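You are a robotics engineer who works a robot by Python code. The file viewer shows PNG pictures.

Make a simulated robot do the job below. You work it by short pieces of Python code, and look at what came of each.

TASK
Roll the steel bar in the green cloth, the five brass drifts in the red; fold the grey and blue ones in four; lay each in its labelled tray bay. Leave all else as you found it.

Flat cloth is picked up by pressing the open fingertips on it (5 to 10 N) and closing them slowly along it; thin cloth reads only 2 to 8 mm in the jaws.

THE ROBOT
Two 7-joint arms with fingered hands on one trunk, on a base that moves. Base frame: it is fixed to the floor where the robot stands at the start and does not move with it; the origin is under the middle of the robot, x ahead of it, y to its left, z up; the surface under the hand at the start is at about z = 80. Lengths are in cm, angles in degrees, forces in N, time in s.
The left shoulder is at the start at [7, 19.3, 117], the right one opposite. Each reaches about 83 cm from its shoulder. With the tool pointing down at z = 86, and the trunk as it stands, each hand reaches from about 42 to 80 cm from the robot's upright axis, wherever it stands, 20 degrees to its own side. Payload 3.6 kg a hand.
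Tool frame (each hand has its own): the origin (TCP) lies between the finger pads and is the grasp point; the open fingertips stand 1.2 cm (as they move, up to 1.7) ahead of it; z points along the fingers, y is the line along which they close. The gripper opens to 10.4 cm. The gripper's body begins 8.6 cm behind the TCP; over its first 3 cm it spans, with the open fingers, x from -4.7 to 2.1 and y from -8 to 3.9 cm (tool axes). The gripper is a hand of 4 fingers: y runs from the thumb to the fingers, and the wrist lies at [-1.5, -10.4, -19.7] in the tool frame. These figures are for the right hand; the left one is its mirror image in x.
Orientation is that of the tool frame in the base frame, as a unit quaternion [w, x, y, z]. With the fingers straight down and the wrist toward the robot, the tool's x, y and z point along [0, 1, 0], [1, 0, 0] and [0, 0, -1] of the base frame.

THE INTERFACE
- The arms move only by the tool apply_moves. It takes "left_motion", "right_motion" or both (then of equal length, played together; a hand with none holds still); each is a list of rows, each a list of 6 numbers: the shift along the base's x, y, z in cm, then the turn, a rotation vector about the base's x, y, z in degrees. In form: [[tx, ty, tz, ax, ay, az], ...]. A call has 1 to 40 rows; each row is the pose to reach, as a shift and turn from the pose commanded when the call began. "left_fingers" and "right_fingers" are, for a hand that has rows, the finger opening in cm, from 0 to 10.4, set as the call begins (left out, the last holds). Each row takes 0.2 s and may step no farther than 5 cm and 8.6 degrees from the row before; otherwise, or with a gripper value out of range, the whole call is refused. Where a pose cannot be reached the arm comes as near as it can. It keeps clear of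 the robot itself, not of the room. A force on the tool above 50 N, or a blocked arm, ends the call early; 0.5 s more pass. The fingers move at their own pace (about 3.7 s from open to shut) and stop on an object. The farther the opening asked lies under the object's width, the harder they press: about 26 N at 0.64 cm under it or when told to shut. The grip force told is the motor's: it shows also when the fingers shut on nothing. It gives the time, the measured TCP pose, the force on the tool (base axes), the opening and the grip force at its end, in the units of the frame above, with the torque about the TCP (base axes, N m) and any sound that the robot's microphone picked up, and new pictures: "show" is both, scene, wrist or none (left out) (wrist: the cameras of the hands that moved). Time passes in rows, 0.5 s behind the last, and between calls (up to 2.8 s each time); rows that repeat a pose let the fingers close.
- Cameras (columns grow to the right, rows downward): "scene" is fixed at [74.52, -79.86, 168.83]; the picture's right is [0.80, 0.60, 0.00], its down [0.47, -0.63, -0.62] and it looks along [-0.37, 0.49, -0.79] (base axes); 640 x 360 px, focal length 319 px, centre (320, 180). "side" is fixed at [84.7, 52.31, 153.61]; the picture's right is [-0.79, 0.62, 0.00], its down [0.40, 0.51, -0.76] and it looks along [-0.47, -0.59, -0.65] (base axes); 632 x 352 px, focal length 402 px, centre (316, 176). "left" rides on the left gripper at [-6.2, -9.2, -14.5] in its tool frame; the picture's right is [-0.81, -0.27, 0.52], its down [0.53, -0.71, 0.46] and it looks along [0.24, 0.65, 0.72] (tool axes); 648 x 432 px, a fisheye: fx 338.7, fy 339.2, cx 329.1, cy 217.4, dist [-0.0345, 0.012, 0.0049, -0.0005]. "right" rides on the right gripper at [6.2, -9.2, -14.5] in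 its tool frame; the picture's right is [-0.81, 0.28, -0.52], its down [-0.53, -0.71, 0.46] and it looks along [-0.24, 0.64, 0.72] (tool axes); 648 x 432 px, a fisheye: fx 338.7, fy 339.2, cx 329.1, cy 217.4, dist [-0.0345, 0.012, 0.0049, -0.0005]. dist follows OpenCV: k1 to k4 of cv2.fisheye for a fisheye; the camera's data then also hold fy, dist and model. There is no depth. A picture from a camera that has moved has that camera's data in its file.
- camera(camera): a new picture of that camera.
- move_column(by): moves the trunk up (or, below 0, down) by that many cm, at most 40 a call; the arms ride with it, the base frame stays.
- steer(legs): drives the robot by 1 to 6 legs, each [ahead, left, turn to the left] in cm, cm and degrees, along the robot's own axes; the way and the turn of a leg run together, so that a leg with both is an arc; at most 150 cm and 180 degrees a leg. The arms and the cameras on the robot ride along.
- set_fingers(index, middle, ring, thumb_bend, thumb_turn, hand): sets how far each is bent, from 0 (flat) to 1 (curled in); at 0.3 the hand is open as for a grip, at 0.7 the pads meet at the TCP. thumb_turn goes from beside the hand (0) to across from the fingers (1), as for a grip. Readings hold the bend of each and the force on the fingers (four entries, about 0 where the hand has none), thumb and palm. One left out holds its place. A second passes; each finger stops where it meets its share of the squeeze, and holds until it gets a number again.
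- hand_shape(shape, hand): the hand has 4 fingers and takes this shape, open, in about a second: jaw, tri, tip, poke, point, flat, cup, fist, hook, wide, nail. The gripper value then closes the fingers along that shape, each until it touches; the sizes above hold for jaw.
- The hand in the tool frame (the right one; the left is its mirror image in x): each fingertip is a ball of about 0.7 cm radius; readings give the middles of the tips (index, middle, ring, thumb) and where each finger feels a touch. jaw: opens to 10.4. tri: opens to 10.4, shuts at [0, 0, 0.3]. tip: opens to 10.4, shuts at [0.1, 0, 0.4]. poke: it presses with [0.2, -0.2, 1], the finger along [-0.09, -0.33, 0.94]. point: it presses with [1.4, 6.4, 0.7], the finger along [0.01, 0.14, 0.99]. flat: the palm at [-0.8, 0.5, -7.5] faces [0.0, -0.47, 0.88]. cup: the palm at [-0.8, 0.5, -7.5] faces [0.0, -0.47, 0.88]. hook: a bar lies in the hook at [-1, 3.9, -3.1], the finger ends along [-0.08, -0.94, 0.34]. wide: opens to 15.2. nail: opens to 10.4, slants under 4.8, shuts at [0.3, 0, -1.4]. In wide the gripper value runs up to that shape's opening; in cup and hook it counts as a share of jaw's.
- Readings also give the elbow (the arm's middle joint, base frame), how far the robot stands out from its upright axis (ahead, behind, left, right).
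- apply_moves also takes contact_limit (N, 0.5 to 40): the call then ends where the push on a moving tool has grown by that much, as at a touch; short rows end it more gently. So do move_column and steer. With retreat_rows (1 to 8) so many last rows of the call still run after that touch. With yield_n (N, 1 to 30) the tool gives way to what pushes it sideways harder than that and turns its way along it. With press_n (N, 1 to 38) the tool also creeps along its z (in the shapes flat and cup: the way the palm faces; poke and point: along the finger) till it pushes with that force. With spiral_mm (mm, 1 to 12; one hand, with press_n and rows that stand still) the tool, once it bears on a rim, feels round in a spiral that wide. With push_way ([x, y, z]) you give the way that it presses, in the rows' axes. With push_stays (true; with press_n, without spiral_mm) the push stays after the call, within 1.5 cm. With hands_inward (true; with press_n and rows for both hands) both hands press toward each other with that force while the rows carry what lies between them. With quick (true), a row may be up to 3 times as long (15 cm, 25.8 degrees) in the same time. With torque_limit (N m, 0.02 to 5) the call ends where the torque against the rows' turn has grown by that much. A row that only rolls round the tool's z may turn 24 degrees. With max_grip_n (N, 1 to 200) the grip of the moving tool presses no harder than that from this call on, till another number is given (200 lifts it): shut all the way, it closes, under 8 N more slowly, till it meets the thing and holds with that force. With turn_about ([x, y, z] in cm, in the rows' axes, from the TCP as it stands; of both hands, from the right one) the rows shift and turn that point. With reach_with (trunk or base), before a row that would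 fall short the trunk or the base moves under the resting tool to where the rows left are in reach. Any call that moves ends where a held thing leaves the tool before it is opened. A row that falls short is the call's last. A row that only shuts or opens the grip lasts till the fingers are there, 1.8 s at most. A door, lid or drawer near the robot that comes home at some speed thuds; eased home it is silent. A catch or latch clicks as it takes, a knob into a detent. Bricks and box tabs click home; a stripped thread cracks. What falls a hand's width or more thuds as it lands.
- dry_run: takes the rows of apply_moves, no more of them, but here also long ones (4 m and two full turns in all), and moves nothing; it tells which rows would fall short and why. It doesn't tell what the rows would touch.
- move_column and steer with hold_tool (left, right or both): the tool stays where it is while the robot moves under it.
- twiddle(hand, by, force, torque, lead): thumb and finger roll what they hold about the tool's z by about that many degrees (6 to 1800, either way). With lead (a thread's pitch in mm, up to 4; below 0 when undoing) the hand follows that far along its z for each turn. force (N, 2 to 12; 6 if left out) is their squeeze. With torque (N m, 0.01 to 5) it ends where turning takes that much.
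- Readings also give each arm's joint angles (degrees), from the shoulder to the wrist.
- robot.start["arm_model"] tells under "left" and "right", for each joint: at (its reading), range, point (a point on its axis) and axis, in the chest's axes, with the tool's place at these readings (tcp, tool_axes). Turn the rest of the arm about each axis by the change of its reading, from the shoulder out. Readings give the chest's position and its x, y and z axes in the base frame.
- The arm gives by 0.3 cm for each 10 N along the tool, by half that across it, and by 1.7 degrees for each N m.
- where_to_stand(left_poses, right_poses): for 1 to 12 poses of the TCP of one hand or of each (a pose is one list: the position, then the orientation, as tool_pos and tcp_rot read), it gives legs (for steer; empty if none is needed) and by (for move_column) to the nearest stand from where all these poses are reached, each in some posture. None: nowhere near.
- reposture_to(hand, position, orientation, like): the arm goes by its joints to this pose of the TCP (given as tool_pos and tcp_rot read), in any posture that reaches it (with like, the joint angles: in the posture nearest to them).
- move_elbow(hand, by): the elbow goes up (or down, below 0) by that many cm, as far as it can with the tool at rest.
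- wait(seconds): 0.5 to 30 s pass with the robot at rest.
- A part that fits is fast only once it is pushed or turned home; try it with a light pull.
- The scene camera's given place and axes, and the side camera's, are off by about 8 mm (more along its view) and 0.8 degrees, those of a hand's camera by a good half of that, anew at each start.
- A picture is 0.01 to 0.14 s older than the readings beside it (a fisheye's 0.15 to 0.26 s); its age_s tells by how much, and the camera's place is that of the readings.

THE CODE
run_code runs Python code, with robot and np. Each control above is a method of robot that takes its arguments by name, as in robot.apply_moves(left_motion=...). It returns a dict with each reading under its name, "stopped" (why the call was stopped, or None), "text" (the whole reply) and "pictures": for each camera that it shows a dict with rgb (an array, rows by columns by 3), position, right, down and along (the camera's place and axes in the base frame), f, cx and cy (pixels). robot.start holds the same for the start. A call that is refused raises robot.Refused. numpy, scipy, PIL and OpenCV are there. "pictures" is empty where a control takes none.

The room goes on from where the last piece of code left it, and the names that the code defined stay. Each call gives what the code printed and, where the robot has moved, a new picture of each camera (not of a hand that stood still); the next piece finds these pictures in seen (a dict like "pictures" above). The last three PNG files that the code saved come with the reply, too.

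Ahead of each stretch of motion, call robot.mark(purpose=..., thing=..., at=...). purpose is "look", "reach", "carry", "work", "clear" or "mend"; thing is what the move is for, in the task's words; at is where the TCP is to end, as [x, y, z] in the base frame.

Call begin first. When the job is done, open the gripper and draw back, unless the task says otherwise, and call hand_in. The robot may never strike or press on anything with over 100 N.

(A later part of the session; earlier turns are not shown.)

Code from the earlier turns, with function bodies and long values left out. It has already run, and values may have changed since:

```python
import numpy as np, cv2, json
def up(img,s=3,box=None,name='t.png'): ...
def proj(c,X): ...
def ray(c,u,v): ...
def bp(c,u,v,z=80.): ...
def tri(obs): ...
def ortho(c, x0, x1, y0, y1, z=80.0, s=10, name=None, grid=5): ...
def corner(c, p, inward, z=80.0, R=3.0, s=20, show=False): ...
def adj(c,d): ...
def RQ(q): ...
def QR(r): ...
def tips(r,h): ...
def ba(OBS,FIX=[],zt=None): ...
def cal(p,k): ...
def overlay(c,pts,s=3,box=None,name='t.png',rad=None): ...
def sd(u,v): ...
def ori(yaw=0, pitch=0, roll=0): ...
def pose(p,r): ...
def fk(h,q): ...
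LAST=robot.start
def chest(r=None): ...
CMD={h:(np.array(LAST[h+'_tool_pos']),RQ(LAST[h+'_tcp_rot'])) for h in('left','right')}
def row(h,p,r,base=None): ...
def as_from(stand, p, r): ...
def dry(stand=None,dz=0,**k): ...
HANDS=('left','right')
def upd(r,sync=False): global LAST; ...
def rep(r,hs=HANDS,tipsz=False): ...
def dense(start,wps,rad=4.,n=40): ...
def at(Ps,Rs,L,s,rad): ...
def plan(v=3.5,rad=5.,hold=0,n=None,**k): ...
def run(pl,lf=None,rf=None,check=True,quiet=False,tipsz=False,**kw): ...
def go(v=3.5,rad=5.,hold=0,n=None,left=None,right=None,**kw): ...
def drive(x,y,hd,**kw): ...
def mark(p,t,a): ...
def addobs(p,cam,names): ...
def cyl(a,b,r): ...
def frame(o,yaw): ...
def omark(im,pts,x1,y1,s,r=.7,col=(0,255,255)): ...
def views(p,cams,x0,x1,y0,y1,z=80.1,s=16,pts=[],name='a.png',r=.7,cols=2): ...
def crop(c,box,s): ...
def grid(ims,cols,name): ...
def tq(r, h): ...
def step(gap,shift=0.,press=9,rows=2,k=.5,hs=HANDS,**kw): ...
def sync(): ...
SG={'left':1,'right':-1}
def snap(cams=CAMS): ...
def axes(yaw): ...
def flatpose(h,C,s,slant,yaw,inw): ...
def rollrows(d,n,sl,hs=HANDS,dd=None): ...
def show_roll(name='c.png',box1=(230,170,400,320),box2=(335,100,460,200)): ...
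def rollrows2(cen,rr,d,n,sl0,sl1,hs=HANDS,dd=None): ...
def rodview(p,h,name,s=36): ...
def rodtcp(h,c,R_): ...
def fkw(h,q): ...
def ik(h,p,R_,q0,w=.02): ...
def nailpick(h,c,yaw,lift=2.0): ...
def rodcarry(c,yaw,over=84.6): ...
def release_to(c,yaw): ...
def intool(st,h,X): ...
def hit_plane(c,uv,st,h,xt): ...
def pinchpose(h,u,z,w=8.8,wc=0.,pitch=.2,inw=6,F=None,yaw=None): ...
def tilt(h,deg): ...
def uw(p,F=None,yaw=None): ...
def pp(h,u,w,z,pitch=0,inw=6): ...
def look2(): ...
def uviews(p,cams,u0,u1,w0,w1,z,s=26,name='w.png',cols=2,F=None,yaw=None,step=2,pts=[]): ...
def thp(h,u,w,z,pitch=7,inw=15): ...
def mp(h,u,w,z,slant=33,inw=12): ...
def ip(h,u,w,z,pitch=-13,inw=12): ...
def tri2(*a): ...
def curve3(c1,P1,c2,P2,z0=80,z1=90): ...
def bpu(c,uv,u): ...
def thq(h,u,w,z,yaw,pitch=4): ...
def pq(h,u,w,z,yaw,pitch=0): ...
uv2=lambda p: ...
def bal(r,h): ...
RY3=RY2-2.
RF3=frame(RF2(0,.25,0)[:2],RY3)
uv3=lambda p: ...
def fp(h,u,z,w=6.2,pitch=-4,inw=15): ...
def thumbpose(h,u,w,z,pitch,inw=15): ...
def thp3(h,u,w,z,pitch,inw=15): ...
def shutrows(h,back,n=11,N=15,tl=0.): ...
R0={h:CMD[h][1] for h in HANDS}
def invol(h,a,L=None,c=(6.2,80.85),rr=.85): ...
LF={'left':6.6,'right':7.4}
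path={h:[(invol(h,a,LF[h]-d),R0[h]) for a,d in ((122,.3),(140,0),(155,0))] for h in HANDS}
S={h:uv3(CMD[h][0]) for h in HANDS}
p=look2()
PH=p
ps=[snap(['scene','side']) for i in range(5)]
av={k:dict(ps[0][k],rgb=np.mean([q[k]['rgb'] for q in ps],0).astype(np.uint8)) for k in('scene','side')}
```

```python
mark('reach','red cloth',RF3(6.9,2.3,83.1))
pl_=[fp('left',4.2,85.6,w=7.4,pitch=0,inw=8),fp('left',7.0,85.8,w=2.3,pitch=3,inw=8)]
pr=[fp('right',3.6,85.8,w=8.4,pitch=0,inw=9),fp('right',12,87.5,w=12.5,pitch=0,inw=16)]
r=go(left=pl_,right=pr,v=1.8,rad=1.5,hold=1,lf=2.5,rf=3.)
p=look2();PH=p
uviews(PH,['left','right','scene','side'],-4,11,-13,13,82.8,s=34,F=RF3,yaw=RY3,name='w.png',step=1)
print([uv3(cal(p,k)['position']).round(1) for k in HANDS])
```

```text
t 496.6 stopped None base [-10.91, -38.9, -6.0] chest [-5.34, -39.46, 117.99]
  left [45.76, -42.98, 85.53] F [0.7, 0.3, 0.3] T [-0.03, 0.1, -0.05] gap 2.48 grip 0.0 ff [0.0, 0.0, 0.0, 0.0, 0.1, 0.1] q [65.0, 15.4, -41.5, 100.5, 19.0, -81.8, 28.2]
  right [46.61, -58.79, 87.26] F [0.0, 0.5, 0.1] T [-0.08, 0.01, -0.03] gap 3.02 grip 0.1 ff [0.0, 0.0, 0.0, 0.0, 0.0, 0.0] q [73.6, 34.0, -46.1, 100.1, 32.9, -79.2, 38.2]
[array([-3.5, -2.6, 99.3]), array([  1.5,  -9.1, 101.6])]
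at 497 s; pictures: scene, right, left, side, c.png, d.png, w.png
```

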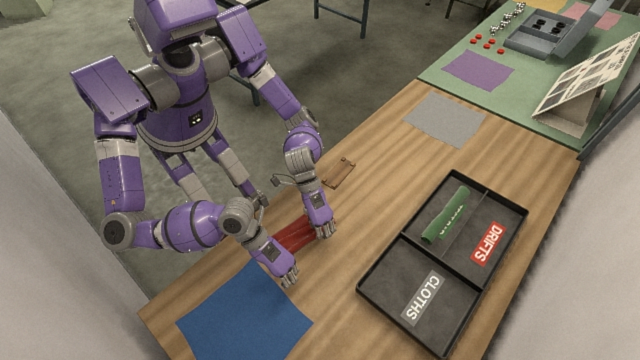

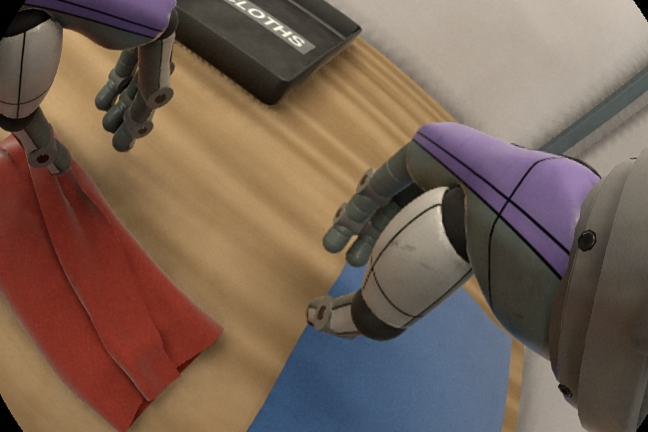

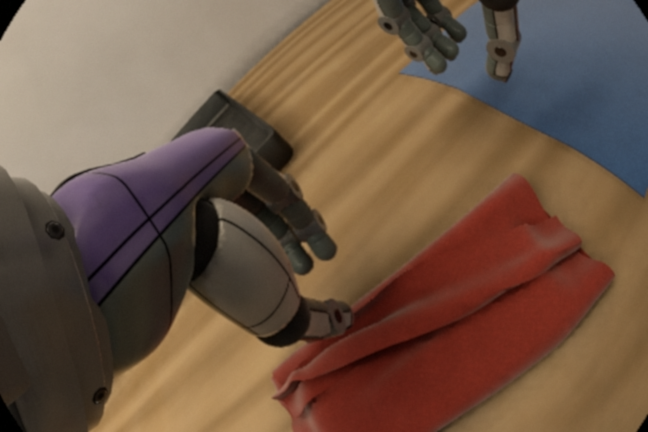

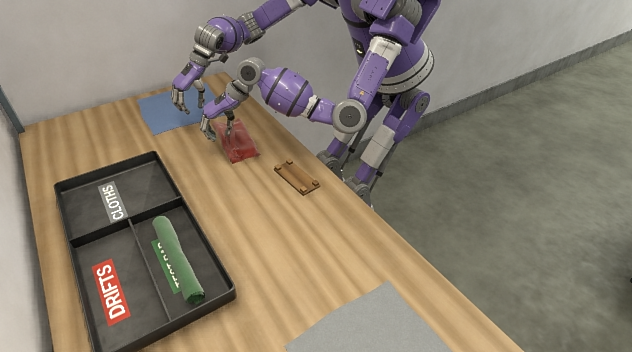

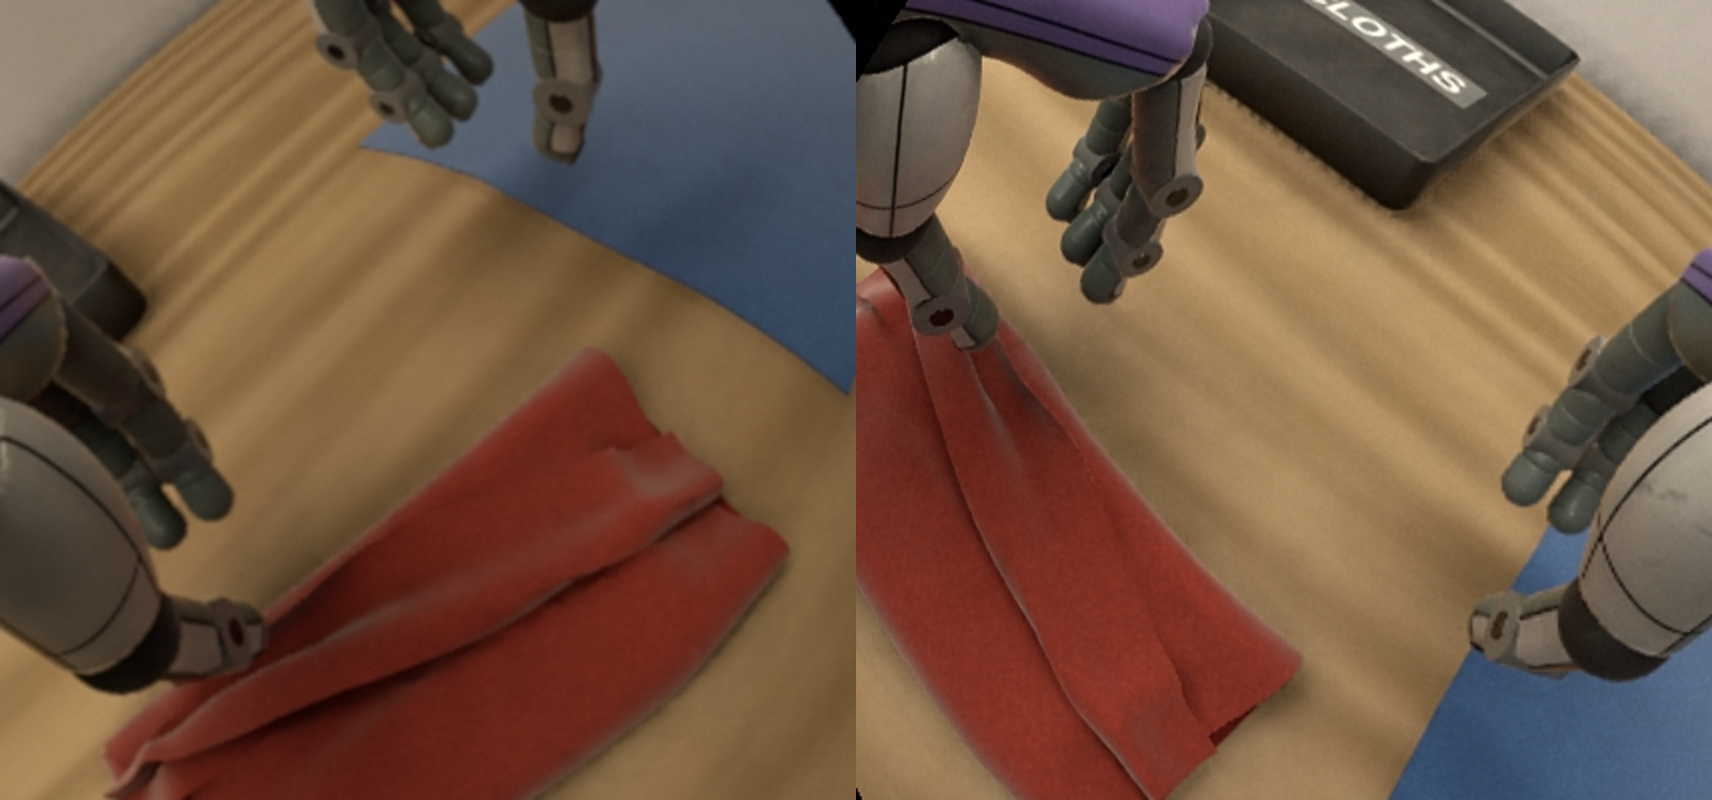

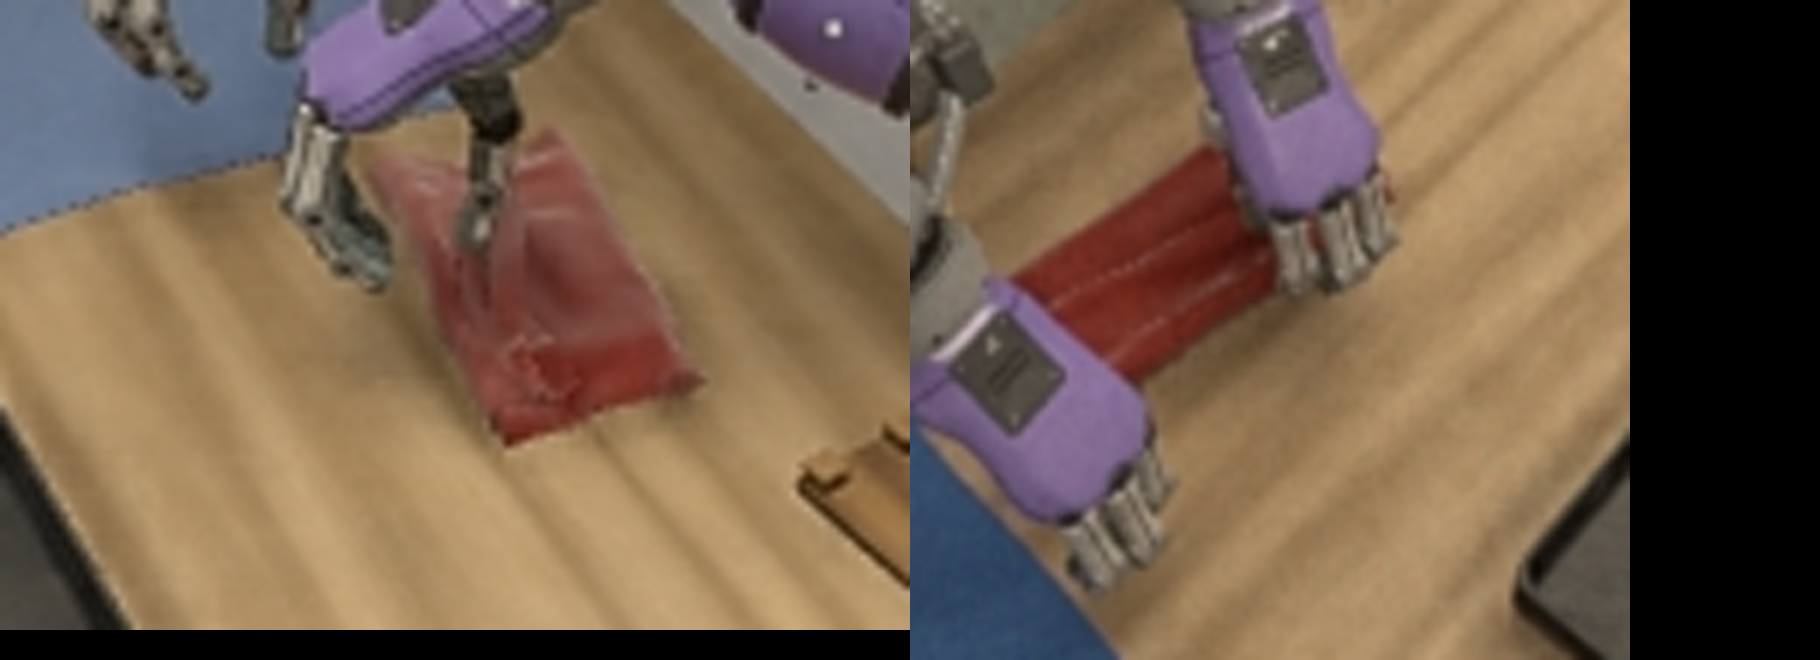

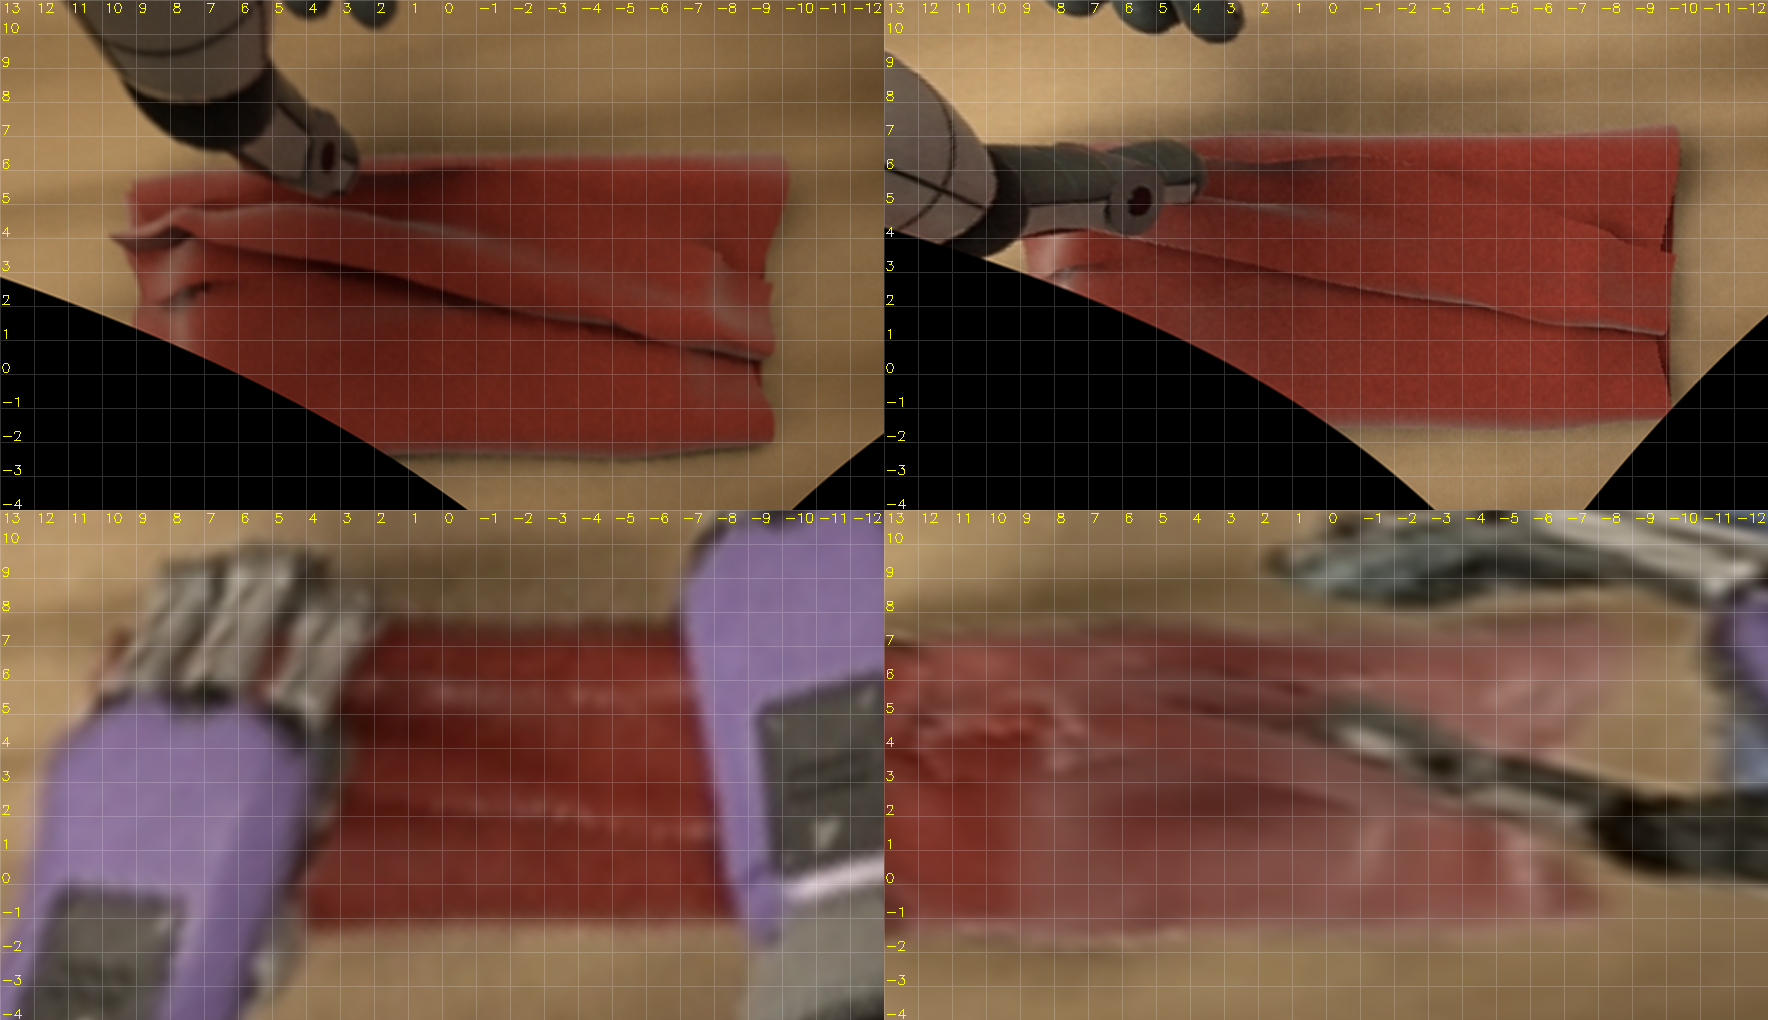

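```python
def fing3(h,u,w,z,pitch,inw=8,i=0):
    R=ori(RY3-inw*SG[h],pitch);t=np.array(LAST[h+'_fingertips'])[i]
    return RF3(u,w,z)-R.apply(t),R
pl_=[fing3('left',9.0,0.2,84.0,-12,6),fing3('left',8.5,0.2,82.52,-20,4),fing3('left',7.0,0.2,82.5,-20,4),fing3('left',5.3,0.2,82.55,-20,4)]
mark('work','red cloth',pl_[-1][0])
r=go(left=pl_,v=.6,rad=.4,hold=1)
print([uv3(t).round(2).tolist() for t in tips(r,'left')])
p=look2();PH=p
grid([crop(p['left'],(230,160,560,432),3),crop(p['right'],(0,100,260,432),3)],2,'c.png')
```

```text
t 502.8 stopped None base [-10.91, -38.9, -6.0] chest [-5.35, -39.47, 117.99]
  left [42.24, -43.46, 83.32] F [1.0, 0.0, 0.7] T [-0.03, 0.08, -0.01] gap 2.48 grip 0.1 ff [0.2, 0.0, 0.0, 0.0, 0.1, 0.0] q [77.6, 13.1, -52.4, 86.6, 36.2, -94.6, 37.1]
[[5.35, 0.29, 82.3], [5.59, 1.92, 82.25], [5.74, 3.61, 82.59], [1.67, 1.11, 83.79]]
at 503 s; pictures: scene, left, side, d.png, c.png
```

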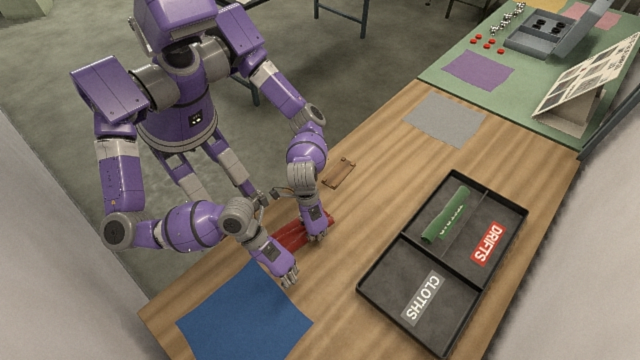

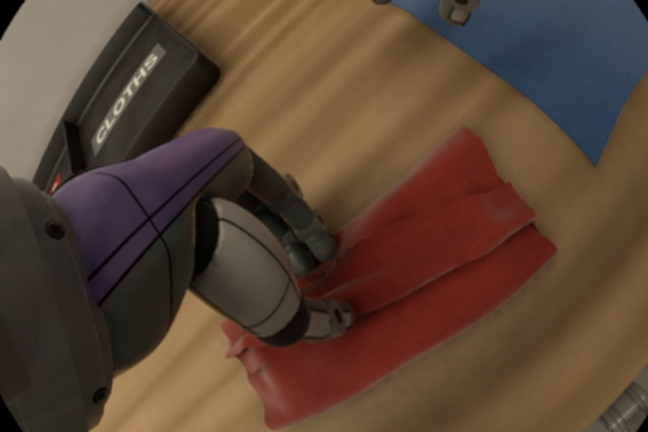

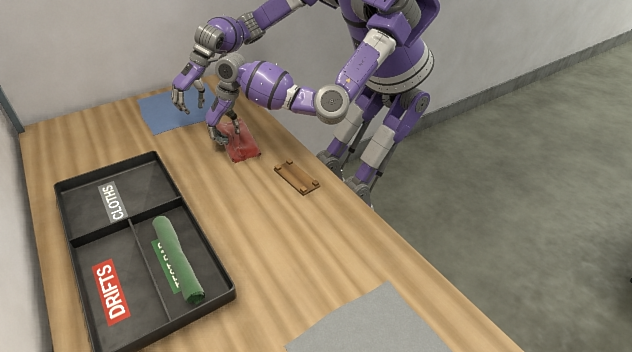

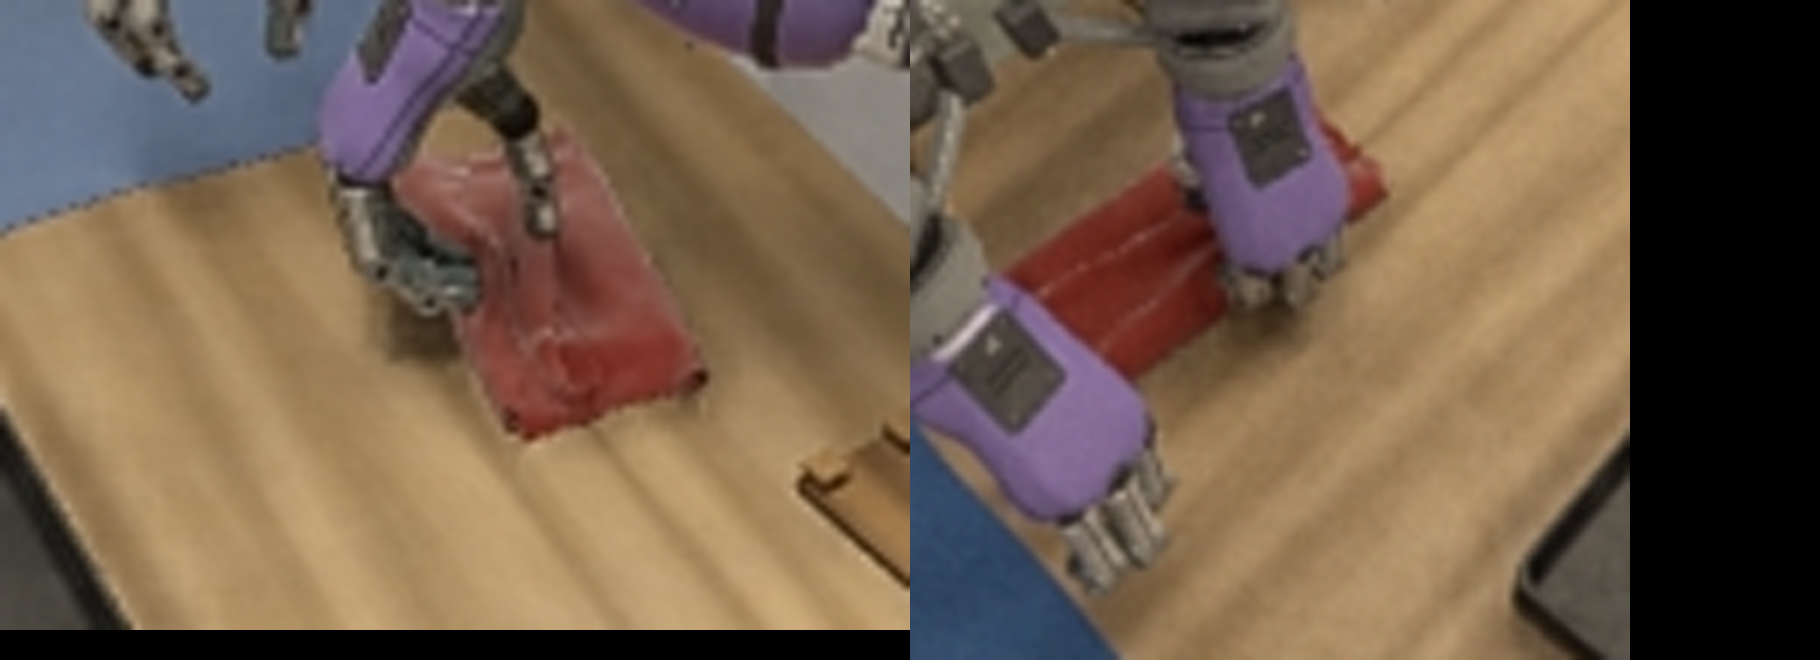

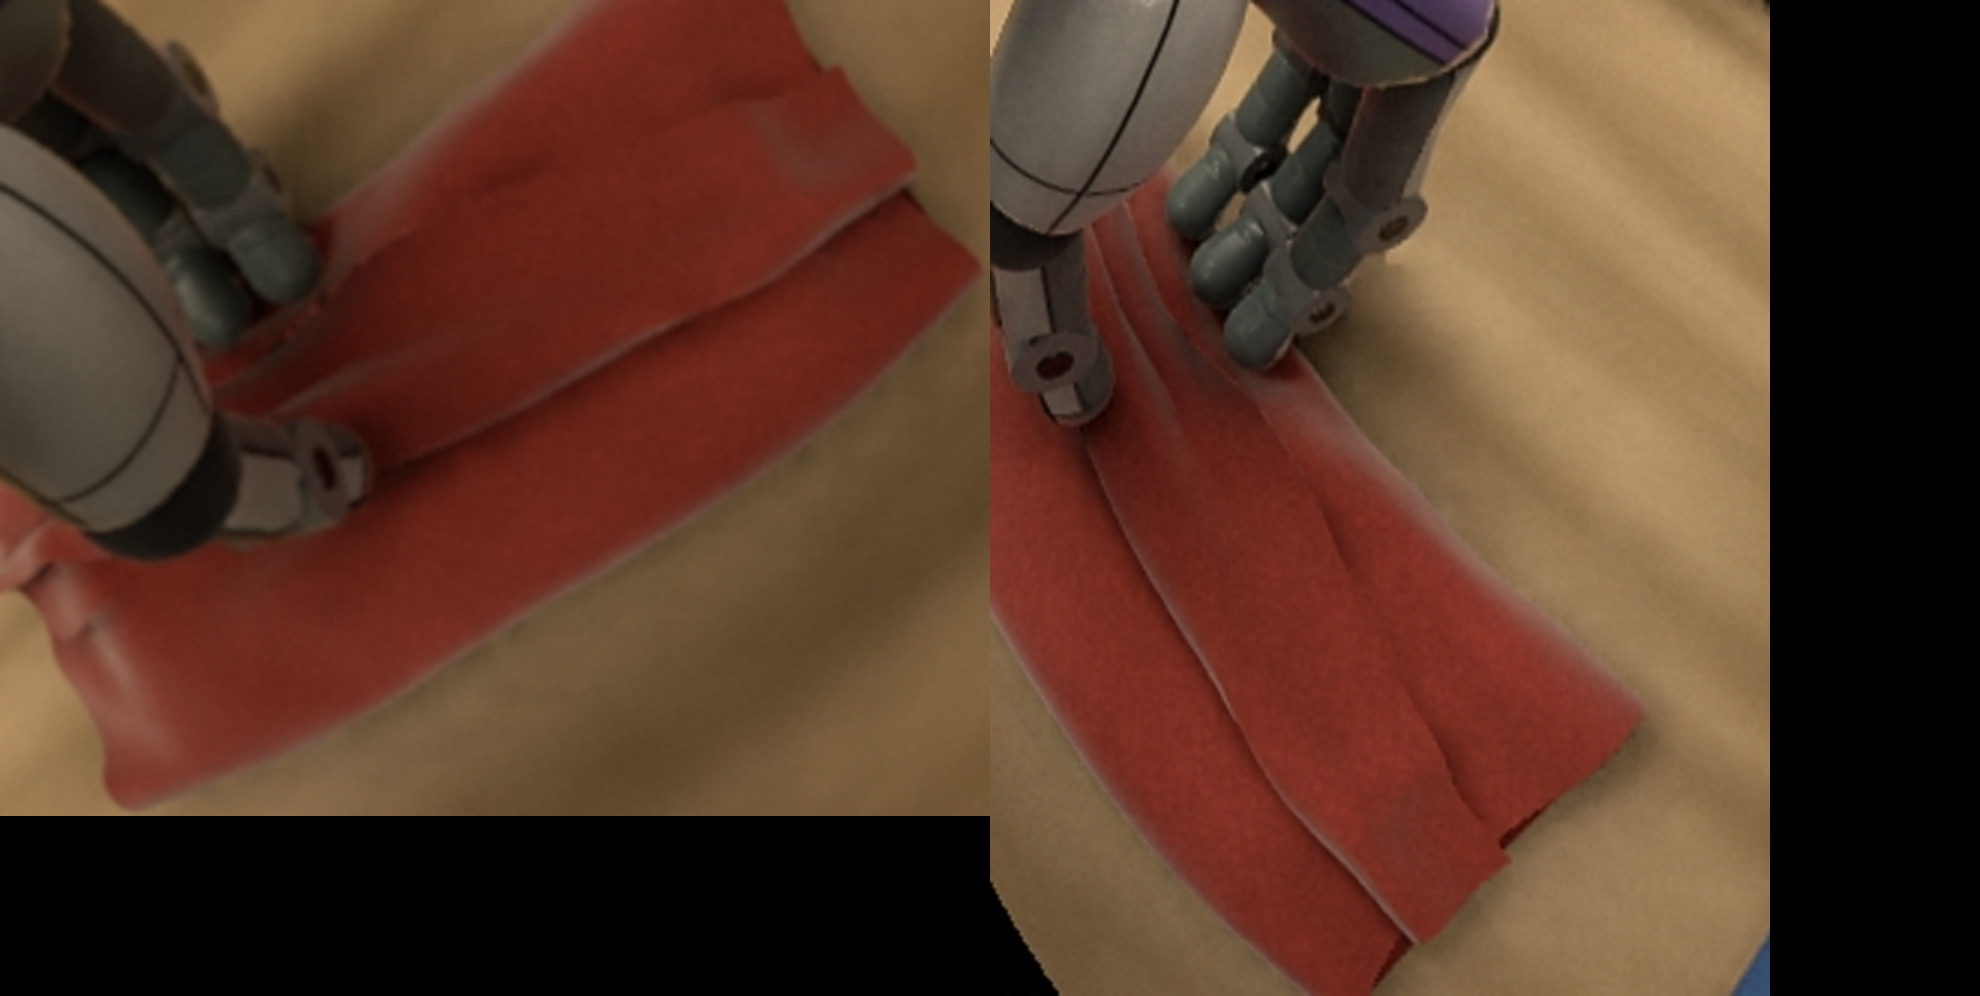

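```python
sync()
pl_=[fing3('left',4.7,0.25,82.53,-20,4),fing3('left',3.0,0.25,82.55,-20,4)]
mark('work','red cloth',pl_[-1][0])
r=go(left=pl_,v=.4,rad=.4,hold=1)
print([uv3(t).round(2).tolist() for t in tips(r,'left')])
p=look2();PH=p
grid([crop(p['left'],(230,160,560,432),3),crop(p['right'],(0,100,260,432),3)],2,'c.png')
```

```text
t 504.7 stopped None base [-10.91, -38.9, -6.0] chest [-5.35, -39.46, 117.99]
  left [39.94, -42.88, 83.6] F [0.8, 0.0, 0.4] T [0.0, 0.06, -0.01] gap 2.45 grip 0.2 ff [0.0, 0.0, 0.0, 0.0, 0.0, 0.1] q [75.2, 15.2, -52.3, 93.5, 35.9, -97.5, 39.7]
[[3.0, 0.22, 82.52], [3.09, 1.88, 82.58], [3.37, 3.55, 82.87], [-0.71, 1.06, 84.07]]
at 505 s; pictures: scene, left, side, d.png, c.png
```

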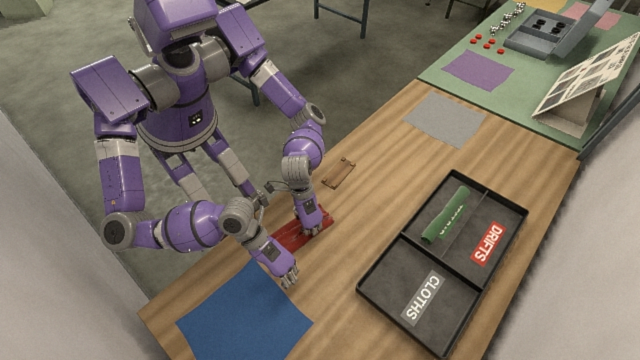

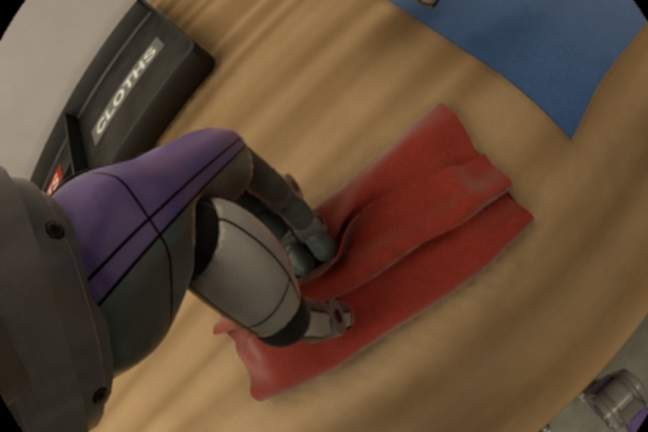

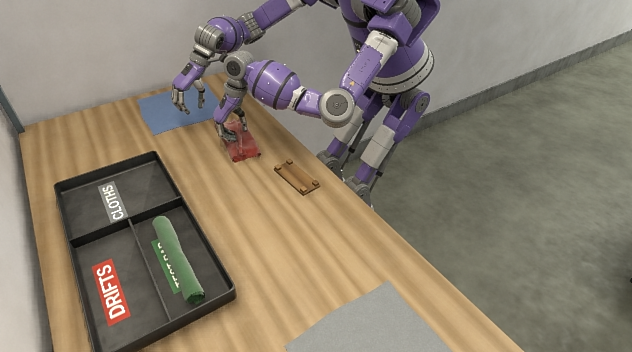

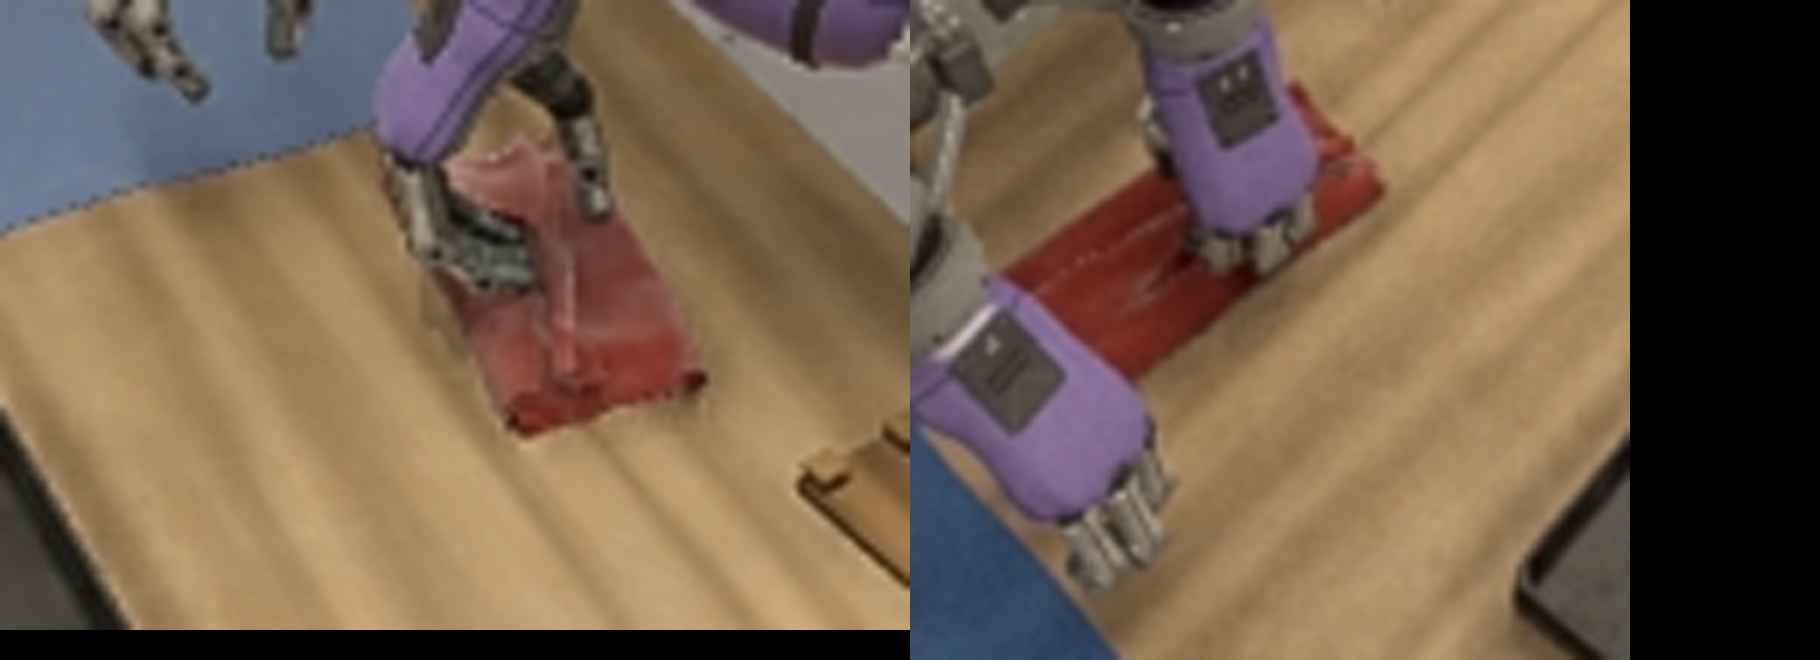

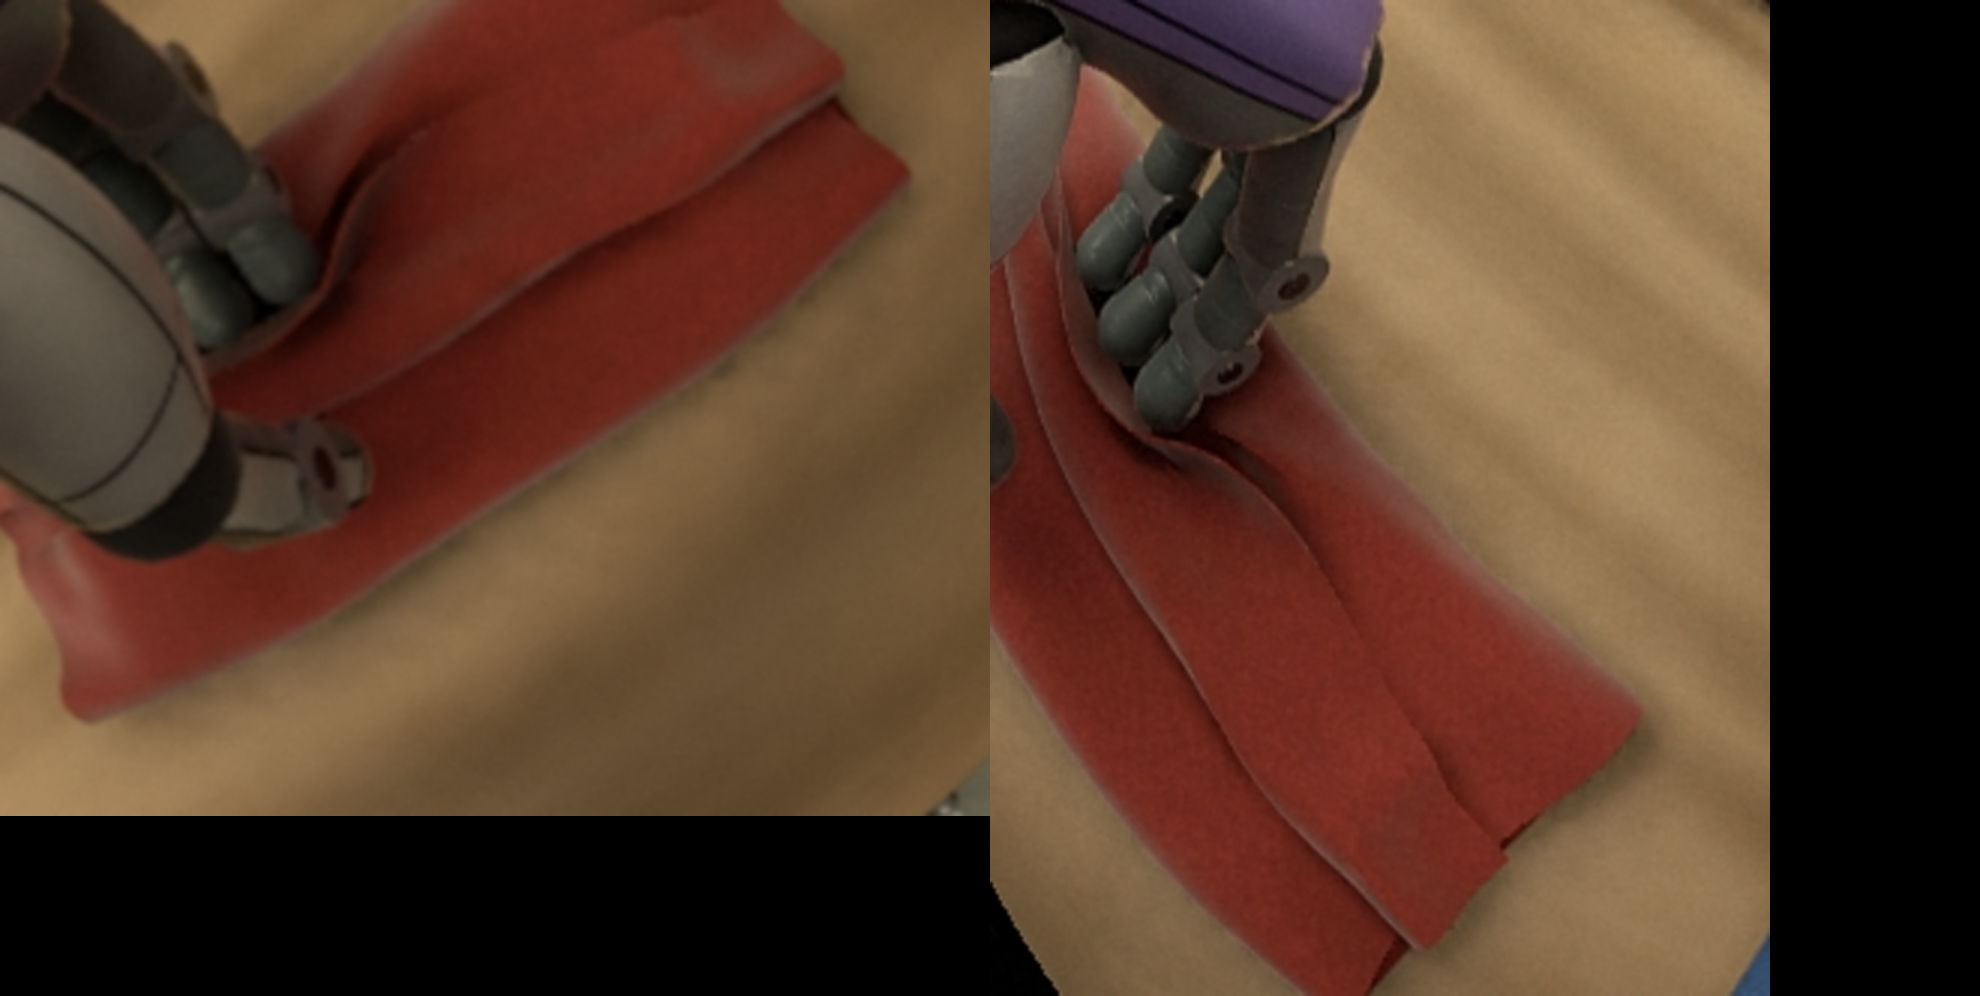

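```python
pl_=[fing3('left',0.3,0.25,82.55,-20,4)]
mark('work','red cloth',pl_[-1][0])
r=go(left=pl_,v=.4,rad=.4,hold=1)
print([uv3(t).round(2).tolist() for t in tips(r,'left')])
p=look2();PH=p
grid([crop(p['left'],(230,130,560,432),3),crop(p['right'],(0,100,260,432),3)],2,'c.png')
```

```text
t 506.8 stopped None base [-10.91, -38.9, -6.0] chest [-5.35, -39.46, 117.99]
  left [37.31, -42.12, 83.64] F [0.7, 0.1, 0.2] T [-0.01, 0.09, -0.01] gap 2.45 grip 0.0 ff [0.0, 0.0, 0.0, 0.1, 0.0, 0.0] q [72.4, 17.5, -52.3, 100.8, 35.5, -100.2, 42.5]
[[0.26, 0.25, 82.56], [0.36, 1.91, 82.62], [0.63, 3.58, 82.91], [-3.44, 1.09, 84.11]]
at 507 s; pictures: scene, left, side, d.png, c.png
```

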